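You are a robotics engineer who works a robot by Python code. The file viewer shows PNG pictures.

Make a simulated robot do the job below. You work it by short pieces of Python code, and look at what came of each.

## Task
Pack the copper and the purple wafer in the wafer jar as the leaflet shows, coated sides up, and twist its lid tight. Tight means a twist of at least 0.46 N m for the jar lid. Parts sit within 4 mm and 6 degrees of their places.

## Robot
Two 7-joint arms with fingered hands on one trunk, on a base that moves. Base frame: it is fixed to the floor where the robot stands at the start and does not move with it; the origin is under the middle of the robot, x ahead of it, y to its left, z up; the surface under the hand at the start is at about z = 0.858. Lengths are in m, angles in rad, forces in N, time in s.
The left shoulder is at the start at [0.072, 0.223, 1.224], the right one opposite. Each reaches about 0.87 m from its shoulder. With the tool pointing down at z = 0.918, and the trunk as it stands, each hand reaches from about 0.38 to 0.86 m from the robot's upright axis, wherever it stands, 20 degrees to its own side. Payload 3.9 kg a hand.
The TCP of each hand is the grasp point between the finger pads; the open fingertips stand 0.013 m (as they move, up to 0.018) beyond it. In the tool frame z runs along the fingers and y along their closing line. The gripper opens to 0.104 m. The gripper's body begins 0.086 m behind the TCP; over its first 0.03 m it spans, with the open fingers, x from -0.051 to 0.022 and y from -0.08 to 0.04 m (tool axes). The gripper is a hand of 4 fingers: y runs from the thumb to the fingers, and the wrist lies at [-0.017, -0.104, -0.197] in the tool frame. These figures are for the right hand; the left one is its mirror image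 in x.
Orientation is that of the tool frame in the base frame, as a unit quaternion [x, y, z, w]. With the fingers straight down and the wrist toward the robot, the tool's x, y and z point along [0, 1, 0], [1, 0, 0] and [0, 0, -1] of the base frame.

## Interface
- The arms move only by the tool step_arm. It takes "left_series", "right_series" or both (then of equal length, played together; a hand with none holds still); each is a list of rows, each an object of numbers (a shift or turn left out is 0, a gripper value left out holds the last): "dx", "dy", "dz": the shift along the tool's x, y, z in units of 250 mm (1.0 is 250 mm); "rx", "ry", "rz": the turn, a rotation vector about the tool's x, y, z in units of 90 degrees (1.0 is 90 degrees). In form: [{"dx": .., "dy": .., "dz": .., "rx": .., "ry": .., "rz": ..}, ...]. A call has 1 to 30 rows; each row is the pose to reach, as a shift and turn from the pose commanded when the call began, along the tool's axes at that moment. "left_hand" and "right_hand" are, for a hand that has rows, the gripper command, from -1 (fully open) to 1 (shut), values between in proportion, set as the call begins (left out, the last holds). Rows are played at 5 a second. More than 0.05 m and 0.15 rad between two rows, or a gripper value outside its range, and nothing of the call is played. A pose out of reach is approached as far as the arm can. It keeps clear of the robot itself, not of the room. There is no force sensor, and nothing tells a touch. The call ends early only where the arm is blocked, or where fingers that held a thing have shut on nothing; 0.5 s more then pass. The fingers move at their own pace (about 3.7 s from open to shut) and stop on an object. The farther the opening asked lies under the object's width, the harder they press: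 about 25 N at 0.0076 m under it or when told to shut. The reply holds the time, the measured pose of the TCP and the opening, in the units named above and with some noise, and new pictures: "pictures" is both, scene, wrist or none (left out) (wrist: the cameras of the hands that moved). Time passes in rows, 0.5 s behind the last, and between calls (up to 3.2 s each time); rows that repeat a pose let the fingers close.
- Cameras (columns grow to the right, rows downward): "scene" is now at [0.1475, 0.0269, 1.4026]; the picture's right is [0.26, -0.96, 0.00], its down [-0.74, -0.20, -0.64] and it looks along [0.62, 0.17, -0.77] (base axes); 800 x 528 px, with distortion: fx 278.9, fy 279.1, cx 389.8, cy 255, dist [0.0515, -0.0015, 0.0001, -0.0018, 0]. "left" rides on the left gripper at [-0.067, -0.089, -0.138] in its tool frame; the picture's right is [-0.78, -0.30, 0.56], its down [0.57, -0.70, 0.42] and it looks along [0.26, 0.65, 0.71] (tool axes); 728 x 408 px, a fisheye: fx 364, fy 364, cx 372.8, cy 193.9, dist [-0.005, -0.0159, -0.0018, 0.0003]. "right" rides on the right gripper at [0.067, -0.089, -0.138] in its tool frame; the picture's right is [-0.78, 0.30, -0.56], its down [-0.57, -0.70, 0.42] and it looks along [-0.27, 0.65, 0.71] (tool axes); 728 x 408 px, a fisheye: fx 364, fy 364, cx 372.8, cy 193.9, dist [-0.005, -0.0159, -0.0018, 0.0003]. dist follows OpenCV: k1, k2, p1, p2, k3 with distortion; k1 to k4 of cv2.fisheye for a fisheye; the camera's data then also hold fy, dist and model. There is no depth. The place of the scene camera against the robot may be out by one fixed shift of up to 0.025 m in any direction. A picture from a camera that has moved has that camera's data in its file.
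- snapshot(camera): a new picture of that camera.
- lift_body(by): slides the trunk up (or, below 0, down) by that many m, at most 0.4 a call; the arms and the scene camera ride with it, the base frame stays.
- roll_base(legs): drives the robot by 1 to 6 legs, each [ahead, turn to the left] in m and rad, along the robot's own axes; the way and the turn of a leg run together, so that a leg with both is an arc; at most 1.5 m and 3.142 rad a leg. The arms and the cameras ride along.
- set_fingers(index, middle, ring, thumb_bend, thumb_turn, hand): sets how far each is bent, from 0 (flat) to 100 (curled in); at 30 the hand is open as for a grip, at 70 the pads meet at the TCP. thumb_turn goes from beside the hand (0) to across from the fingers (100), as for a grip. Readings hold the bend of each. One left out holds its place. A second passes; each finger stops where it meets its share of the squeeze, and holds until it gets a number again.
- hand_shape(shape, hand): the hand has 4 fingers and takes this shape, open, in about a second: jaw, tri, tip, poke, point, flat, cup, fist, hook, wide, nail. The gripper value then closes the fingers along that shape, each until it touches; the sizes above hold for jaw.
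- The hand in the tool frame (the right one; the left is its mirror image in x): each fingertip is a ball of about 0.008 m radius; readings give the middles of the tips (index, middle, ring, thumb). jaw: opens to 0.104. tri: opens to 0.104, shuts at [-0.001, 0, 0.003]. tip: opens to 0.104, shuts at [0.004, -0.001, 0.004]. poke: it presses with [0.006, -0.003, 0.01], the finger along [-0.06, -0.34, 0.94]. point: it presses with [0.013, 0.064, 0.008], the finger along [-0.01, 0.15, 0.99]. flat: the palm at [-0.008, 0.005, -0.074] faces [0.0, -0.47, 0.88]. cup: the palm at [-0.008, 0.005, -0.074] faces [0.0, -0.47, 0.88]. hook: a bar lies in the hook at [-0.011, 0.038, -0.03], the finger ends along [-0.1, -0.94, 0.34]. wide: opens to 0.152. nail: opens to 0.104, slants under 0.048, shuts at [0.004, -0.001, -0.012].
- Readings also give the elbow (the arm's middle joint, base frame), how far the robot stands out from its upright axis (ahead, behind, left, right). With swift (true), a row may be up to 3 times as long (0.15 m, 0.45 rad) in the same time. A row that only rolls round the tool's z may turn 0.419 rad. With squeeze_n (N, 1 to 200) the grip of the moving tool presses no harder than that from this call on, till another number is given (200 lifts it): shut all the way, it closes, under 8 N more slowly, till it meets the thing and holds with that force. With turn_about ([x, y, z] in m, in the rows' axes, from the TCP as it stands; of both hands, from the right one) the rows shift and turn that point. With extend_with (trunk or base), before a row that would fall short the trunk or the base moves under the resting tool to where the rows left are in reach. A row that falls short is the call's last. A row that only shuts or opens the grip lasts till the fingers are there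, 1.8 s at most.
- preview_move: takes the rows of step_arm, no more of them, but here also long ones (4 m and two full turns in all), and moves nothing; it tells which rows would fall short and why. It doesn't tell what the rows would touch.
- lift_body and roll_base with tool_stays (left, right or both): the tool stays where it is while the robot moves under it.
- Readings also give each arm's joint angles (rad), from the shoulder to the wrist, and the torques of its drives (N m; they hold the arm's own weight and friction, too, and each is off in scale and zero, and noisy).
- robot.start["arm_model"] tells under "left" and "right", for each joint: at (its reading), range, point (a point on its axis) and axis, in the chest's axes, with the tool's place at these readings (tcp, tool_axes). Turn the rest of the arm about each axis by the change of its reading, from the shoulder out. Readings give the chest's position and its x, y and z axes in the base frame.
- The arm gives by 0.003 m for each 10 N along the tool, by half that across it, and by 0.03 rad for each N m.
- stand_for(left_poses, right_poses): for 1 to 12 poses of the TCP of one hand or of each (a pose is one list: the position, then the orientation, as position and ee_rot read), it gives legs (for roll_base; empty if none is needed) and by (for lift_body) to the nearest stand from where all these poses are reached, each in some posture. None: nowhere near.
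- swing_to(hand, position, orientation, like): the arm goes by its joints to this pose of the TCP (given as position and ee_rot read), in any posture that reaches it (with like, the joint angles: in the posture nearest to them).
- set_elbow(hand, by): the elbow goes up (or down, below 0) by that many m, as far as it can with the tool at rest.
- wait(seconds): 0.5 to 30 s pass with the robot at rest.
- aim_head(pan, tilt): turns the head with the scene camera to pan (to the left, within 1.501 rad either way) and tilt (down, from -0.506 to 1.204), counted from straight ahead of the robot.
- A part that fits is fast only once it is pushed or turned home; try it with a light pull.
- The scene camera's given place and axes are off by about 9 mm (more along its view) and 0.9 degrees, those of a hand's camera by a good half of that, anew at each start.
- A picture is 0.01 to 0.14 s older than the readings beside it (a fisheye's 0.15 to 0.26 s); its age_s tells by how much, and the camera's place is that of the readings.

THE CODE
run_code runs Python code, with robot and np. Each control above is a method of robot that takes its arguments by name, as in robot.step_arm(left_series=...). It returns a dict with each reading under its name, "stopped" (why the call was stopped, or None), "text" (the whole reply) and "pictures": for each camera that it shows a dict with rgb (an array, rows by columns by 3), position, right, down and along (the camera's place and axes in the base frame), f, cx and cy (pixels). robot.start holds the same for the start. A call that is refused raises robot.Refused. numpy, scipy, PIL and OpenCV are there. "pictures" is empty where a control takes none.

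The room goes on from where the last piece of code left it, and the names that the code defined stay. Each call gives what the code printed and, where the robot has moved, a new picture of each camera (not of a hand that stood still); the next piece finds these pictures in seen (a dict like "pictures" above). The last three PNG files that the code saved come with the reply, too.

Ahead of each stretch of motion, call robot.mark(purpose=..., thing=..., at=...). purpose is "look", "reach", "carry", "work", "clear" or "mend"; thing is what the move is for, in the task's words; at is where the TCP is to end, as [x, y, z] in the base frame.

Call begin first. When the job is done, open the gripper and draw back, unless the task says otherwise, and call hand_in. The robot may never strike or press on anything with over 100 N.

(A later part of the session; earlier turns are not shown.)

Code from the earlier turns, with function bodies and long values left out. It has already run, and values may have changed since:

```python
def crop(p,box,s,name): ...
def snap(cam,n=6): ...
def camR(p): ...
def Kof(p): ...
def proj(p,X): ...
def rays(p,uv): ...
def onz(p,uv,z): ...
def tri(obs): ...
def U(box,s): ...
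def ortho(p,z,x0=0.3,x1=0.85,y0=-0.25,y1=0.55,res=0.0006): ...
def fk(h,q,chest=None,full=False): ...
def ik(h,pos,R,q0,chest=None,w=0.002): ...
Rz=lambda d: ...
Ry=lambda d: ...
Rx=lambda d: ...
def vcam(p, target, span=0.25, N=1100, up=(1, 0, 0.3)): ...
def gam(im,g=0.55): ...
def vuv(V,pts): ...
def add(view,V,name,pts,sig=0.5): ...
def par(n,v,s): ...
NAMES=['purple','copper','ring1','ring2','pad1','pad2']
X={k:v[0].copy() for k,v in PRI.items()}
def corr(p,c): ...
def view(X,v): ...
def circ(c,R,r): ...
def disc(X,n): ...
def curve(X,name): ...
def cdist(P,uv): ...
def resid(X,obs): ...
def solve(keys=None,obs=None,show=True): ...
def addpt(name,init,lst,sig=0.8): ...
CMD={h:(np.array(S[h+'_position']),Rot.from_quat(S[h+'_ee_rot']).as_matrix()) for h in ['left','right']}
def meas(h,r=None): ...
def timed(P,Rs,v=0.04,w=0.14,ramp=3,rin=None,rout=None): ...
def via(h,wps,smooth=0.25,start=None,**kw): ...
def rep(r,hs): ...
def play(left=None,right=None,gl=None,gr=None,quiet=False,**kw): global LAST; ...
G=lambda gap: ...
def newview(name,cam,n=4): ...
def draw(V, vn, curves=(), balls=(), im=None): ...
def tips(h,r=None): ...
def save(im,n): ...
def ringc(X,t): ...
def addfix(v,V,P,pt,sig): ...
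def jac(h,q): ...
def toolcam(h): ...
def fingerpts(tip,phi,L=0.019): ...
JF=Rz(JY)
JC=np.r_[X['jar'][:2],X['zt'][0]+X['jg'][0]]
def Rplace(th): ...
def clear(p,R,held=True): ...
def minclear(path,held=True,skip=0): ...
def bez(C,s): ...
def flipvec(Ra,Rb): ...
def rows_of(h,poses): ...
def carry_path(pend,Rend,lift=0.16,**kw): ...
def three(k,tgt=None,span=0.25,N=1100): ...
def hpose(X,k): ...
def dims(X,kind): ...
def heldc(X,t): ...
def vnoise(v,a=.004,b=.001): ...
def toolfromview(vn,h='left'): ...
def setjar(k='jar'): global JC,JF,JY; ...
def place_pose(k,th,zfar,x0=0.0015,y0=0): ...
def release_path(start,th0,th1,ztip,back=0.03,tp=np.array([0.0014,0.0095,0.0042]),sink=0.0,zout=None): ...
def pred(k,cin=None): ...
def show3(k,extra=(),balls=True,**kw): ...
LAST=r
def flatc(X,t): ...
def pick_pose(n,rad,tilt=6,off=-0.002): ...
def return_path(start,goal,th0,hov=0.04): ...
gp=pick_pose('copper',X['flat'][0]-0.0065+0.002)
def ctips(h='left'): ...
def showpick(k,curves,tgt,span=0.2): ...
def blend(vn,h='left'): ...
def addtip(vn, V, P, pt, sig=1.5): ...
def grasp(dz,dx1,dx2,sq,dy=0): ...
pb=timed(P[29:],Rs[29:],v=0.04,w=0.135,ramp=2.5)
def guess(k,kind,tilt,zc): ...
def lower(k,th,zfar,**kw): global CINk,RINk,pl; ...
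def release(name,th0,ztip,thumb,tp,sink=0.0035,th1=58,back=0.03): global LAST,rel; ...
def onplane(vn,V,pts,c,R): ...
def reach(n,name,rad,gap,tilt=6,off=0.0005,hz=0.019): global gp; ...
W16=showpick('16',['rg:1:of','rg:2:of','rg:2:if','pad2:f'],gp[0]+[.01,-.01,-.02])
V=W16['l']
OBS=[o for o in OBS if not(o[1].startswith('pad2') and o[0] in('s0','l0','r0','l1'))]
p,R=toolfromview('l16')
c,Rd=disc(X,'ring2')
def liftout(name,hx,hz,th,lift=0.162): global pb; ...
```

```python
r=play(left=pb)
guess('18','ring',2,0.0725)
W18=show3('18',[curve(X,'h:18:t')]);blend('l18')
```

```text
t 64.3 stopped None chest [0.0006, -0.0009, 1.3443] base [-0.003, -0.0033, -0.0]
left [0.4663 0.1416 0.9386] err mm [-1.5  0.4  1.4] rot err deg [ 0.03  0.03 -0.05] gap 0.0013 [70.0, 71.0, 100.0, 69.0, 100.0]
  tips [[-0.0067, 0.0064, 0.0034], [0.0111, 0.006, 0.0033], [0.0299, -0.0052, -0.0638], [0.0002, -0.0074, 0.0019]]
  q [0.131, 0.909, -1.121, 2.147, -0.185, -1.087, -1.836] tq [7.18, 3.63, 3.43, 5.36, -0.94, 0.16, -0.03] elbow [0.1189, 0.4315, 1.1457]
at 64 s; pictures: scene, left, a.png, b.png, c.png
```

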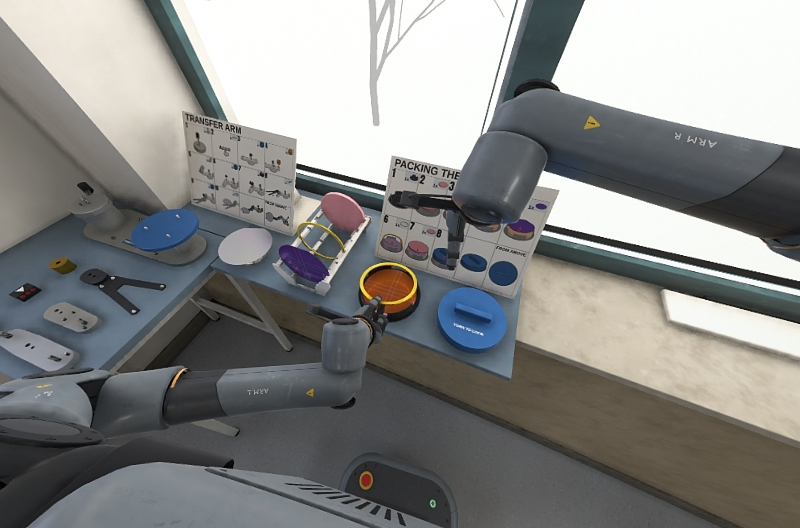

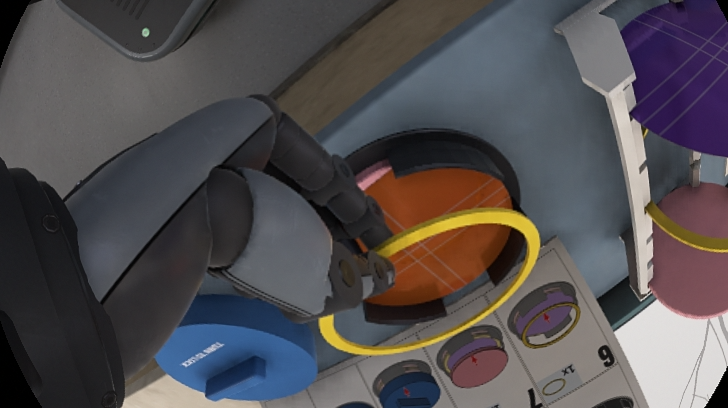

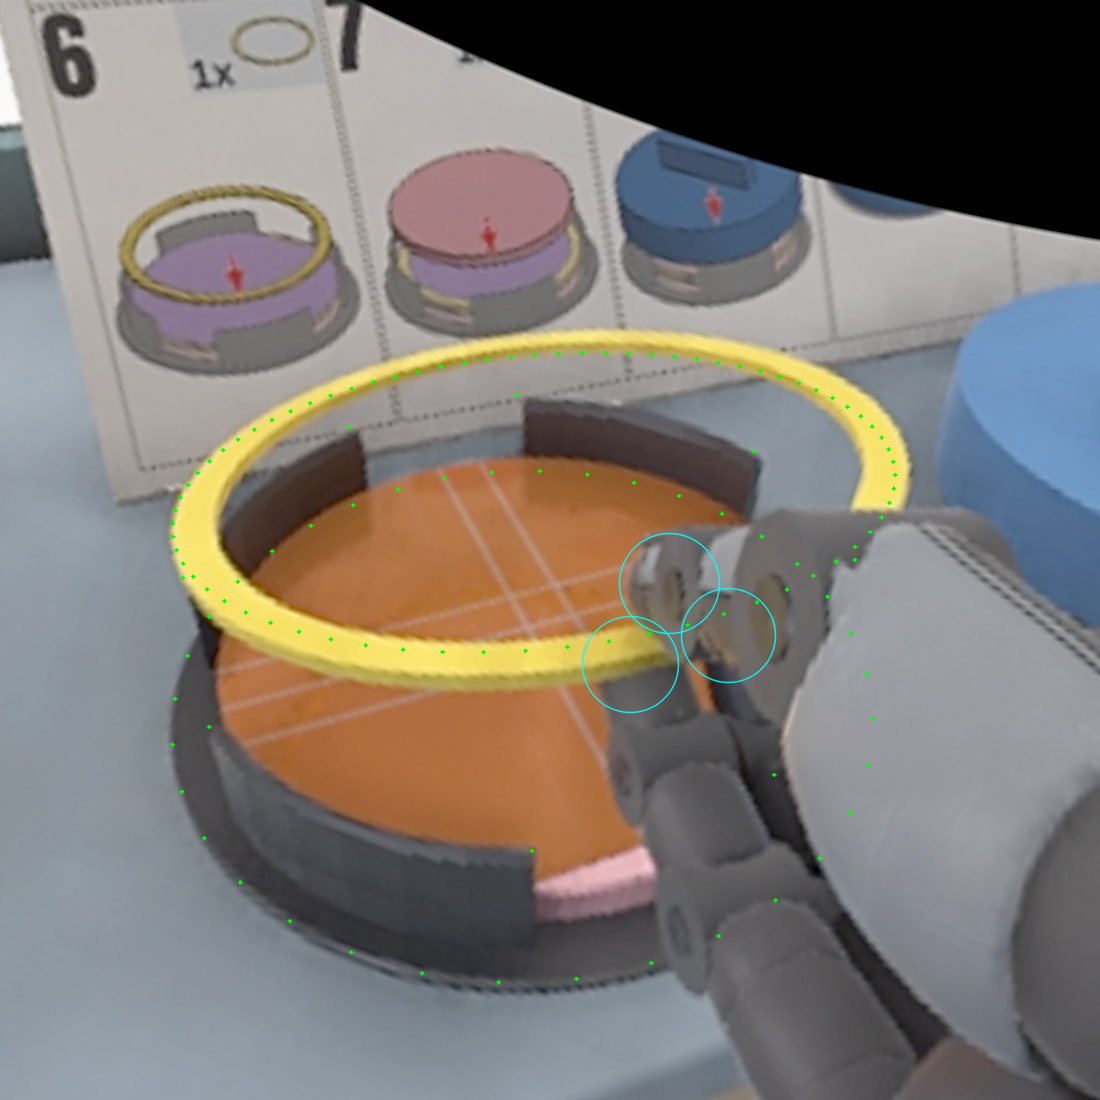

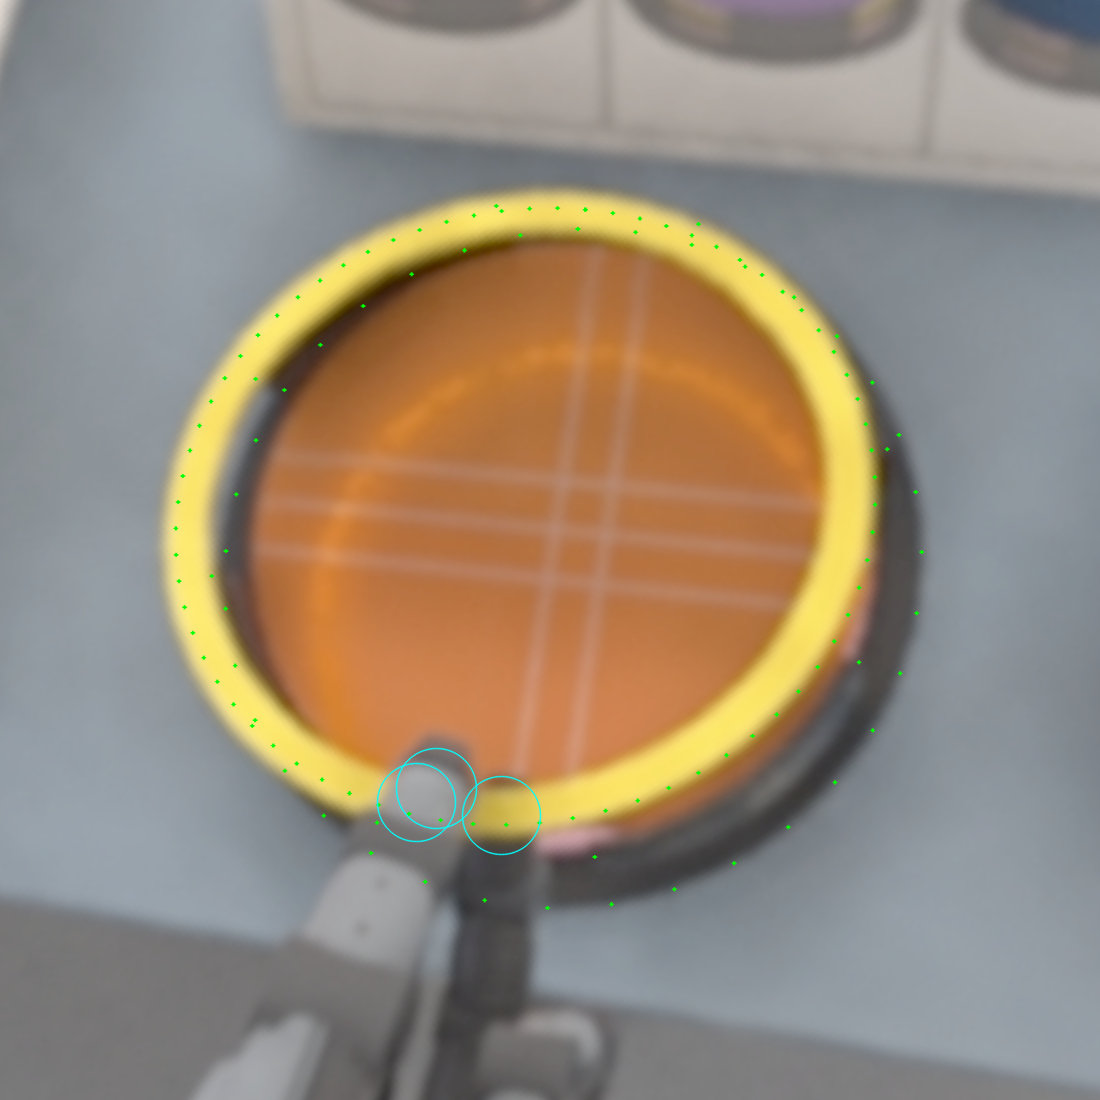

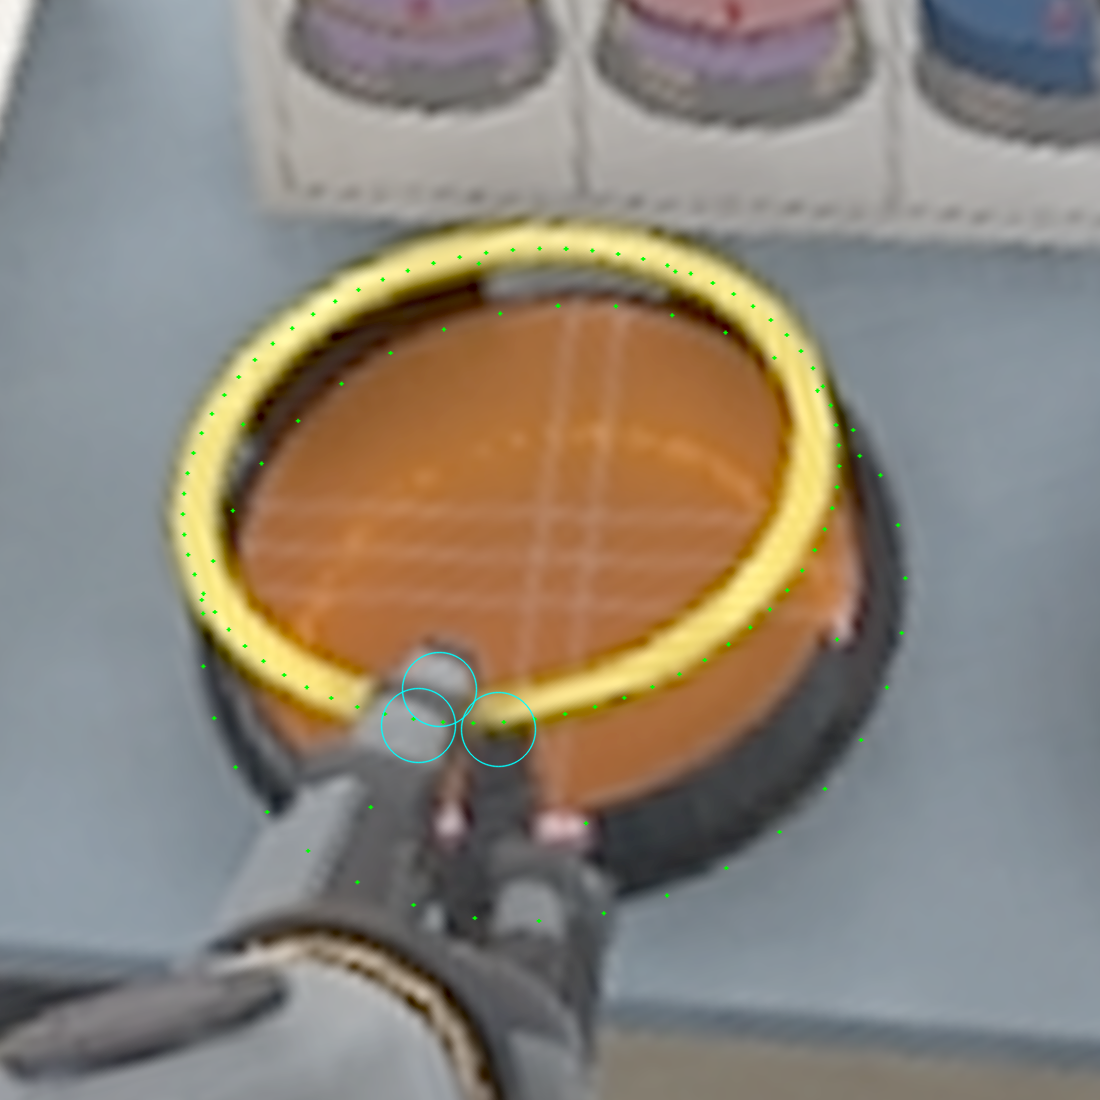

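```python
def fitheld(k,n0):
    vnoise('r'+k,.002,.001);vnoise('s'+k,.001,.0005)
    solve(keys=['h'+k,'v_l'+k,'v_r'+k,'v_s'+k],obs=OBS[n0:],show=2)
    c,Rd=hpose(X,k);print('in jar',JF.T@(c-JC),'tilt',np.degrees(X['h'+k][3:]));p,R=toolfromview('l'+k);print((p-CMD['left'][0])*1e3,'in tool',R.T@(c-p))
    print('tips in disc',(np.array(LAST['left_fingertips'])@R.T+p-c)@Rd)
n0=len(OBS);V=W18['l']
add('l18',V,'h:18:t',[(168,530),(200,464),(280,408),(400,356),(520,333),(650,330),(780,350),(865,394),(910,470),(230,625),(320,662),(440,679),(560,675)])
add('l18',V,'h:18:ti',[(218,530),(270,600),(360,632),(470,642),(570,635),(862,470)])
add('l18',V,'jar:b0',[(220,868),(295,931),(400,973),(520,992),(640,979)],.8)
add('l18',V,'jar:it',[(260,770),(320,803),(420,837),(500,847)],.7);add('l18',V,'jar:it:3',[(535,850)]);add('l18',V,'jar:ot:7',[(524,397)]);add('l18',V,'jar:ot:0',[(358,428)]);add('l18',V,'jar:ot:6',[(762,455)])
V=W18['r']
add('r18',V,'h:18:m',[(187,540),(225,400),(320,290),(440,228),(560,212),(690,243),(800,335),(848,470),(820,620),(730,737),(600,802),(240,700)],.6)
add('r18',V,'jar:b0',[(570,908),(700,879),(828,787),(905,660)],.7);add('r18',V,'jar:bf',[(923,540),(903,440)],.7)
V=W18['s']
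add('s18',V,'h:18:m',[(194,510),(235,385),(330,305),(440,256),(560,240),(690,270),(785,340),(815,450),(770,570),(690,642),(580,688),(250,645)],.6)
add('s18',V,'jar:b0',[(690,880),(800,802),(878,700)],.6);add('s18',V,'jar:bf',[(905,580),(888,490)],.6)
fitheld('18',n0)
for th in [13,15,17]: pl=place_pose('18',th,0.0103)
```

```text
h18 [ 0.5372  0.1326  0.926   0.157  -0.0452] +- [0.0004 0.0003 0.0005 0.0038 0.004 ]
v_l18 [-0.0015  0.0029 -0.006   0.0011  0.0008  0.0014] +- [0.0019 0.0019 0.0025 0.0005 0.0005 0.0005]
v_r18 [-0.0003  0.0001 -0.0003 -0.0002 -0.0002  0.0005] +- [0.0017 0.0016 0.0019 0.0007 0.0007 0.0008]
v_s18 [-0.0012 -0.0001  0.     -0.      0.0004 -0.    ] +- [0.0008 0.0007 0.001  0.0004 0.0005 0.0005]
rms 1.4615098481839042
  bad l18 h:18:ti [-2.8 -1.3 -1.2 -1.6 -1.8 -1.9]
in jar [-0.0061  0.0002  0.0627] tilt [ 8.9942 -2.5885]
[-0.264  -0.6555 -0.085 ] in tool [-0.0007 -0.0063  0.0707]
tips in disc [[-0.0682  0.0061 -0.0063]
 [-0.0682 -0.0117 -0.0067]
 [-0.134  -0.0314  0.0096]
 [-0.0684 -0.0014  0.0072]]
cin [-0.0002 -0.006   0.0705] disc normal [0.1389 0.0452 0.9893] tip centre in jar [-0.0667 -0.0024  0.0264]
cin [-0.0002 -0.006   0.0705] disc normal [0.1734 0.0452 0.9838] tip centre in jar [-0.0666 -0.0024  0.0312]
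cin [-0.0002 -0.006   0.0705] disc normal [0.2076 0.0452 0.9772] tip centre in jar [-0.0663 -0.0024  0.0361]
at 64 s; pictures: none, as the robot has not moved
```

```python
cv_=lower('18',16.7,0.0108,x0=0.0015,y0=0.0002)
W19=show3('19',[cv_],tgt=JC+[-.012,0,.015],span=0.23)
```

```text
cin [-0.0002 -0.006   0.0705] disc normal [0.2025 0.0452 0.9782] tip centre in jar [-0.0664 -0.0022  0.0358]
t 65.7 stopped None chest [0.0007, -0.0009, 1.3443] base [-0.003, -0.0033, -0.0]
left [0.4745 0.1395 0.908 ] err mm [-1.5 -0.7  2. ] rot err deg [-0.11  0.25  0.06] gap 0.0013 [70.0, 71.0, 100.0, 69.0, 100.0]
  tips [[-0.0067, 0.0064, 0.0034], [0.0111, 0.006, 0.0033], [0.0299, -0.0052, -0.0638], [0.0002, -0.0074, 0.0019]]
  q [0.162, 0.867, -1.136, 2.051, -0.133, -1.052, -1.848] tq [8.16, 3.37, 3.23, 5.18, -0.99, 0.21, 0.01] elbow [0.1274, 0.4263, 1.1435]
at 66 s; pictures: scene, left, a.png, b.png, c.png
```

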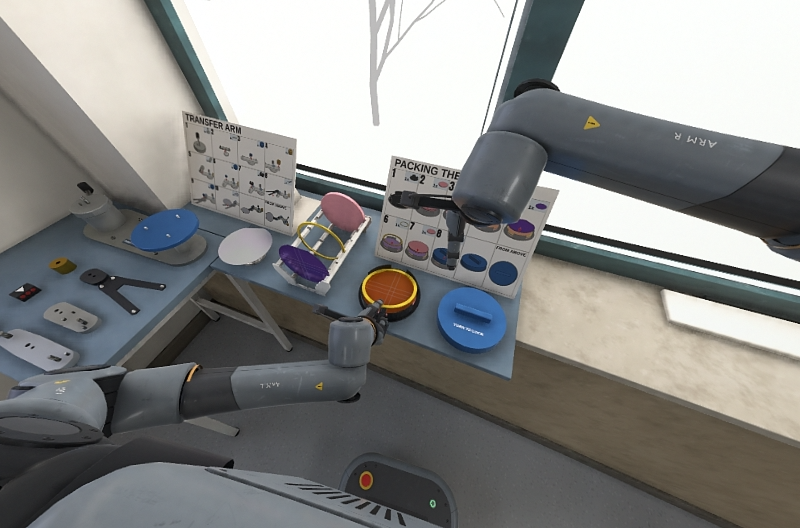

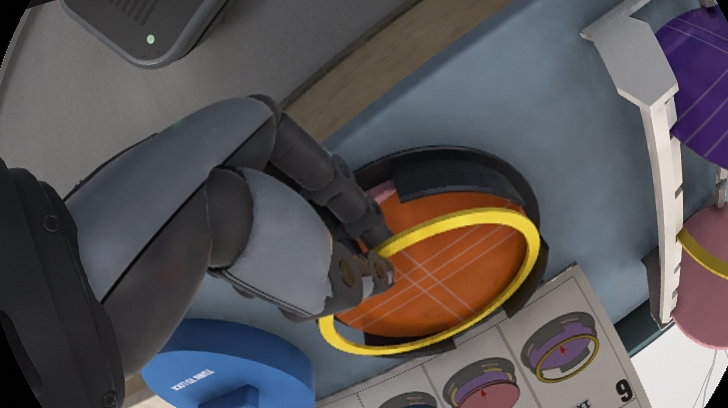

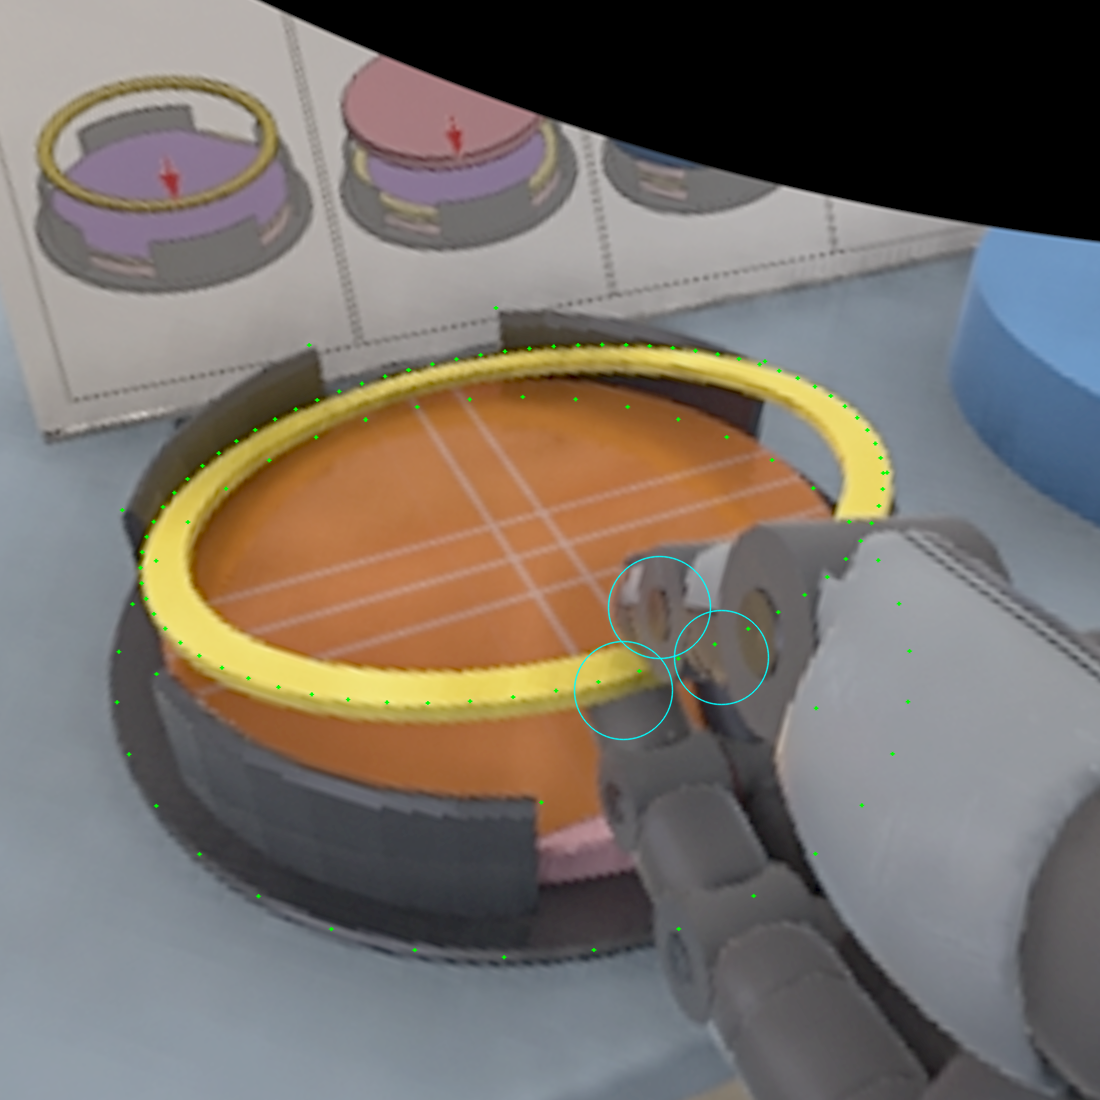

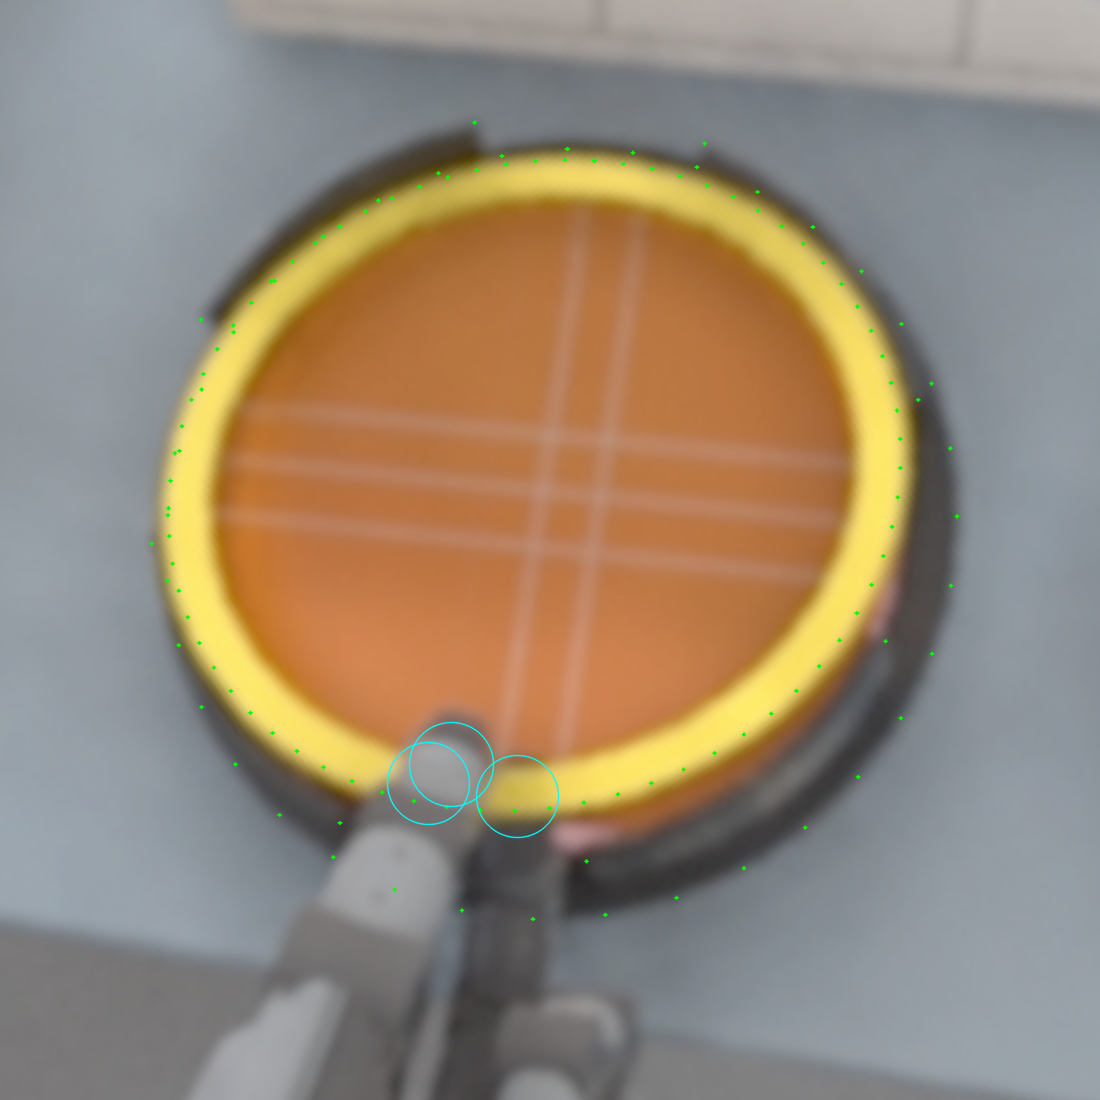

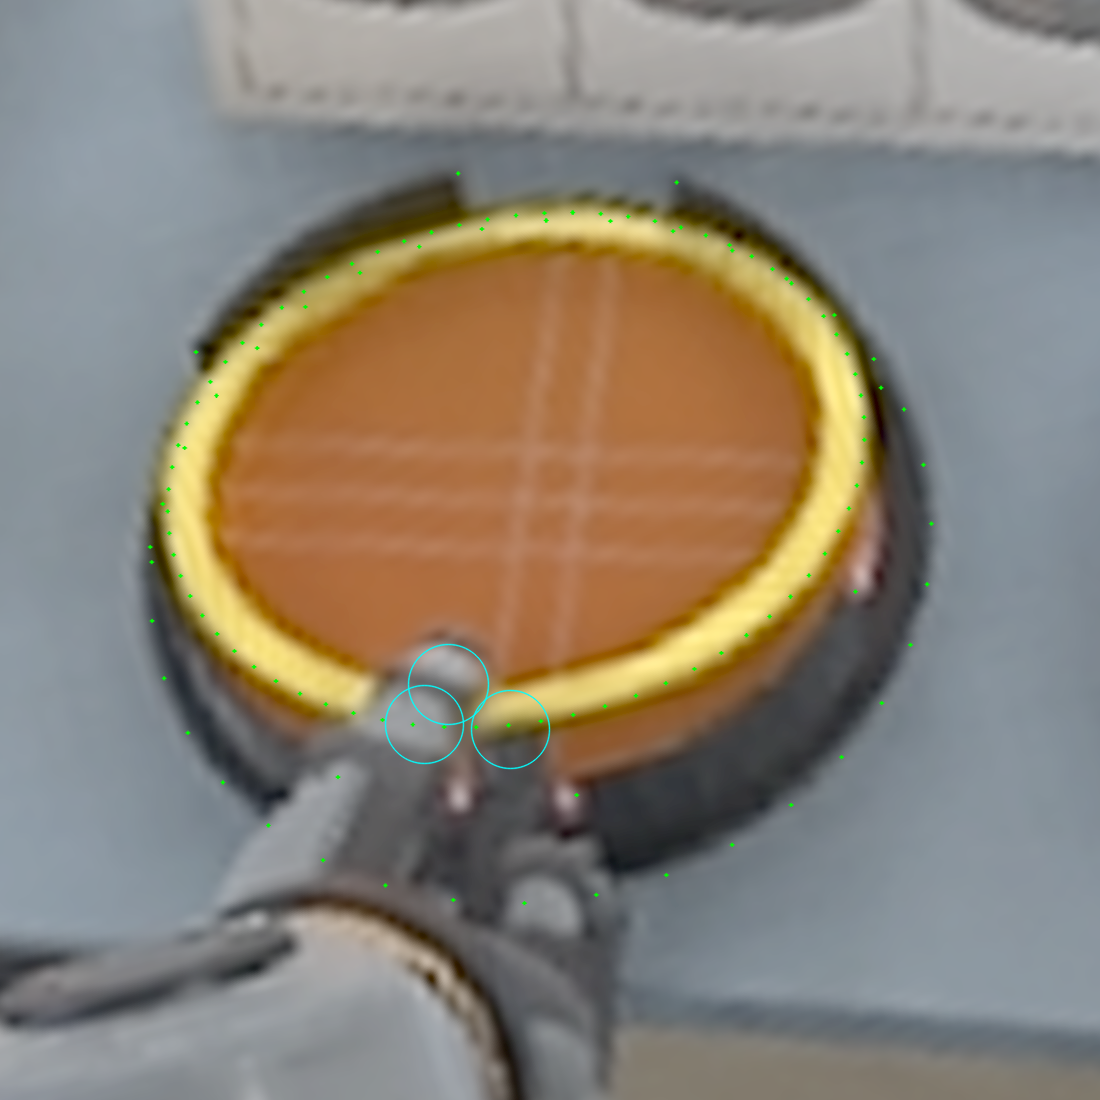

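```python
r=release('spacer ring',16.7,0.0215,46,[0.002,0.0068,0.0033],sink=0.0045,back=0.024)
W20=show3('20',[circ(JC+[0,0,.014],np.eye(3),.075)],tgt=JC+[-.012,0,.015],span=0.23)
```

```text
t 67.0 stopped None chest [0.0006, -0.0009, 1.3443] base [-0.003, -0.0033, -0.0]
left [0.4744 0.1398 0.908 ] err mm [-1.6 -0.4  2. ] rot err deg [-0.13  0.14 -0.05] gap 0.0344 [70.0, 70.0, 100.0, 47.0, 100.0]
  tips [[-0.0067, 0.0064, 0.0034], [0.0106, 0.0072, 0.0025], [0.0299, -0.0052, -0.0638], [0.0063, -0.0406, 0.0028]]
  q [0.162, 0.869, -1.136, 2.051, -0.133, -1.052, -1.85] tq [8.9, 3.0, 3.34, 5.02, -0.95, 0.26, 0.02] elbow [0.1287, 0.4265, 1.1429]
t 70.3 stopped None chest [0.0004, -0.0008, 1.3447] base [-0.003, -0.0033, -0.0]
left [0.4512 0.1438 0.8865] err mm [-1.2  0.6 -0.1] rot err deg [ 0.04 -0.25 -0.01] gap 0.0342 [70.0, 70.0, 100.0, 47.0, 100.0]
  tips [[-0.0067, 0.0064, 0.0034], [0.0106, 0.0072, 0.0025], [0.0299, -0.0052, -0.0638], [0.0063, -0.0402, 0.0028]]
  q [0.463, 0.785, -1.025, 1.983, 0.857, -1.552, -2.145] tq [13.12, 3.06, 4.66, 4.21, -0.55, -0.02, 0.1] elbow [0.2137, 0.399, 1.1578]
at 70 s; pictures: scene, left, a.png, b.png, c.png
```

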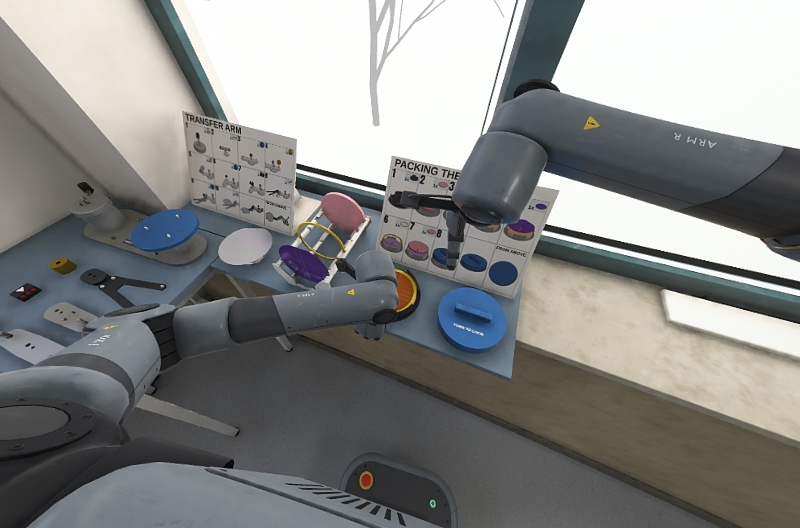

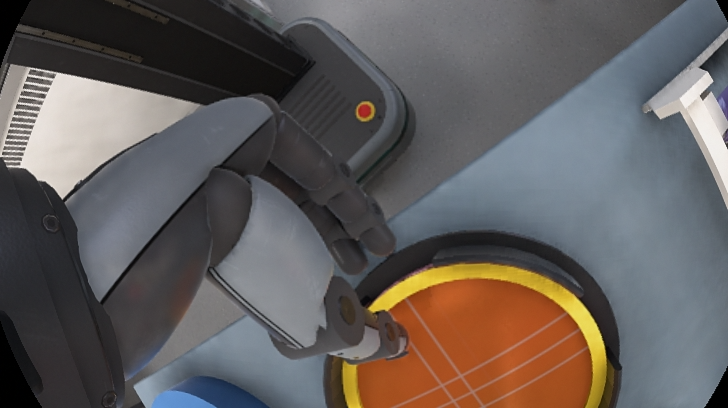

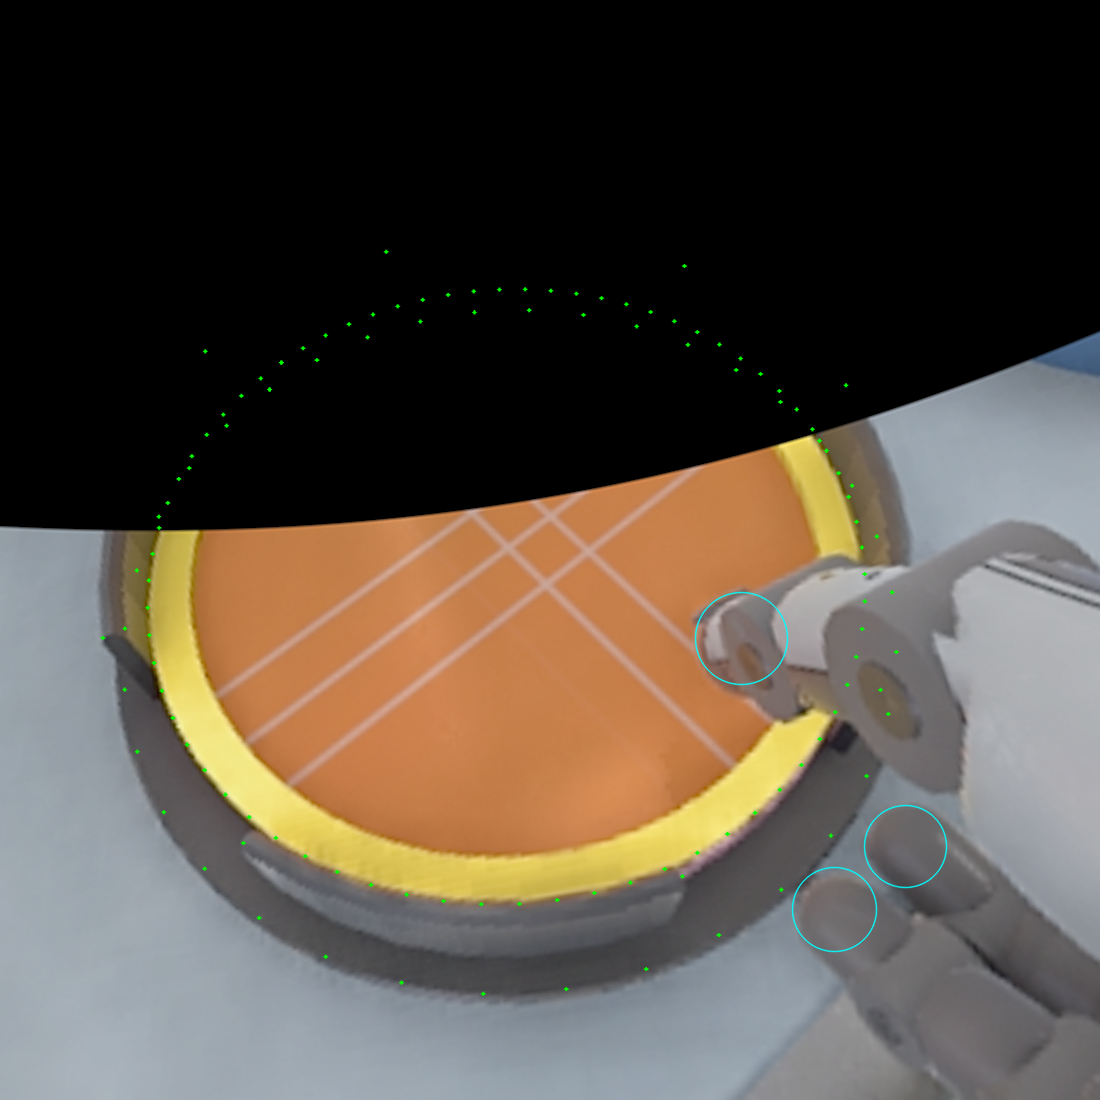

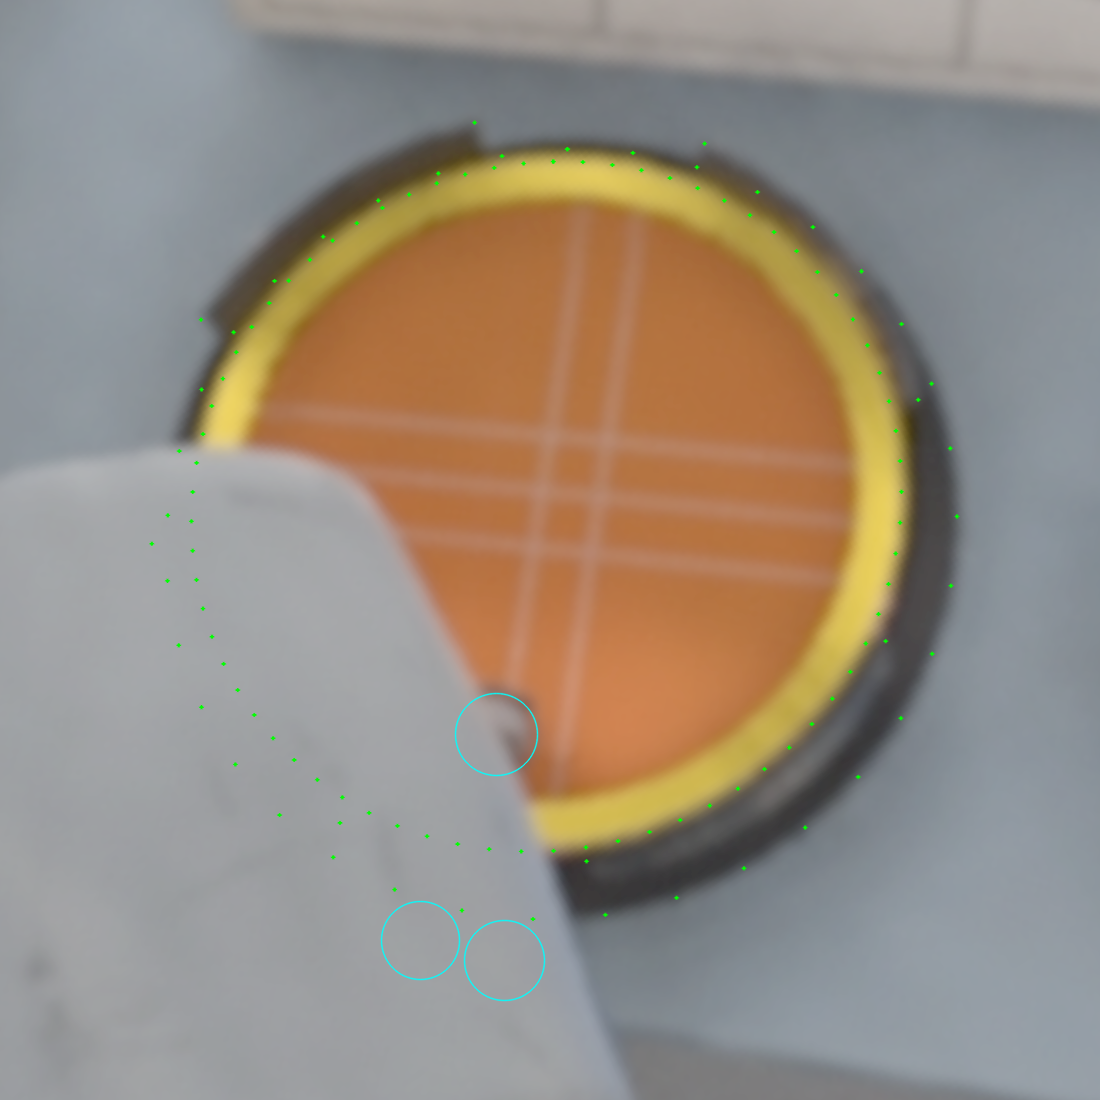

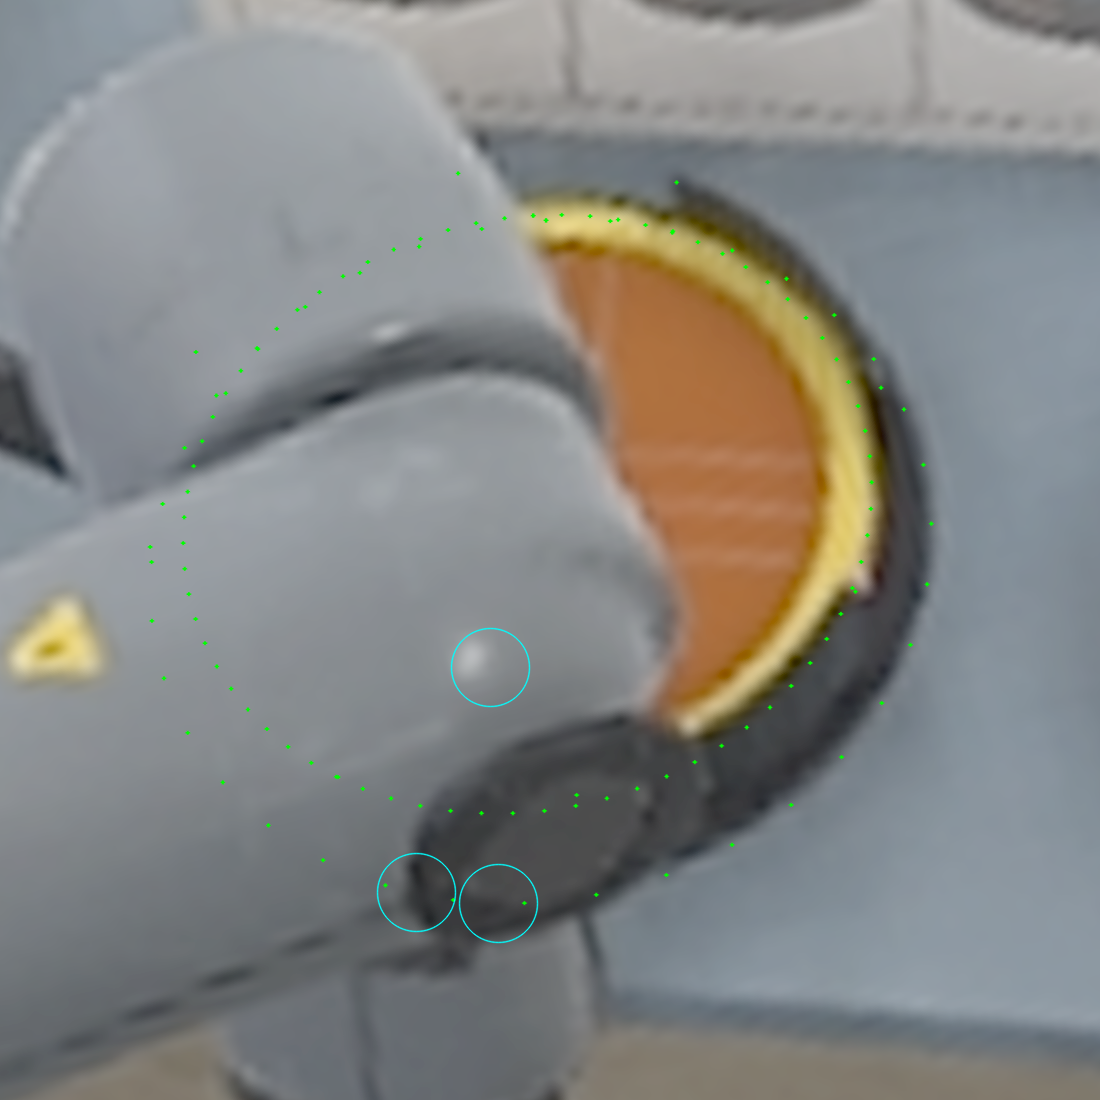

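```python
def reach_direct(n,name,rad,gap,tilt=6,off=0.0):
    global gp
    gp=pick_pose(n,rad,tilt,off)
    ret=return_path(CMD['left'],gp,58,hov=0.035)+[(gp[0]+[0,0,z],gp[1]) for z in [.023,.014,.007,.002,0]]
    print(len(ret),minclear(ret[:-5],False,2))
    t=robot.preview_move(left_series=rows_of('left',ret))['text'];print(t[:22]);assert t.startswith('every row')
    robot.mark(purpose='reach',thing=name,at=list(map(float,gp[0])))
    return play(left=ret,gl=G(gap))
r=reach_direct('purple','purple wafer',X['flat'][0]-0.0047,0.016)
W21=showpick('21',['purple','flat:purple','rg:1:of'],gp[0]+[.01,-.01,-.02]);blend('l21')
```

```text
29 {'rack': (np.float64(0.094), 23), 'discs': (np.float64(0.014), 23), 'leaf': (np.float64(0.205), 2), 'leaf2': (np.float64(0.204), 23), 'right': (np.float64(0.052), 2), 'jar': (np.float64(0.028), 2)}
every row is in reach

t 76.5 stopped None chest [0.0006, -0.0008, 1.3442] base [-0.003, -0.0033, -0.0]
left [0.5243 0.3598 1.0123] err mm [-0.2 -0.4 -0. ] rot err deg [0.05 0.15 0.18] gap 0.0165 [63.0, 64.0, 95.0, 63.0, 100.0]
  tips [[-0.0083, 0.0161, 0.0037], [0.0107, 0.0155, 0.0038], [0.0298, -0.0069, -0.0543], [-0.0002, -0.017, 0.0034]]
  q [-0.044, 0.307, 0.176, 2.068, 0.45, -1.311, -0.127] tq [9.56, 4.55, 1.58, 6.23, -0.51, 0.74, 0.16] elbow [0.0832, 0.3172, 1.0712]
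at 77 s; pictures: scene, left, a.png, b.png, c.png
```

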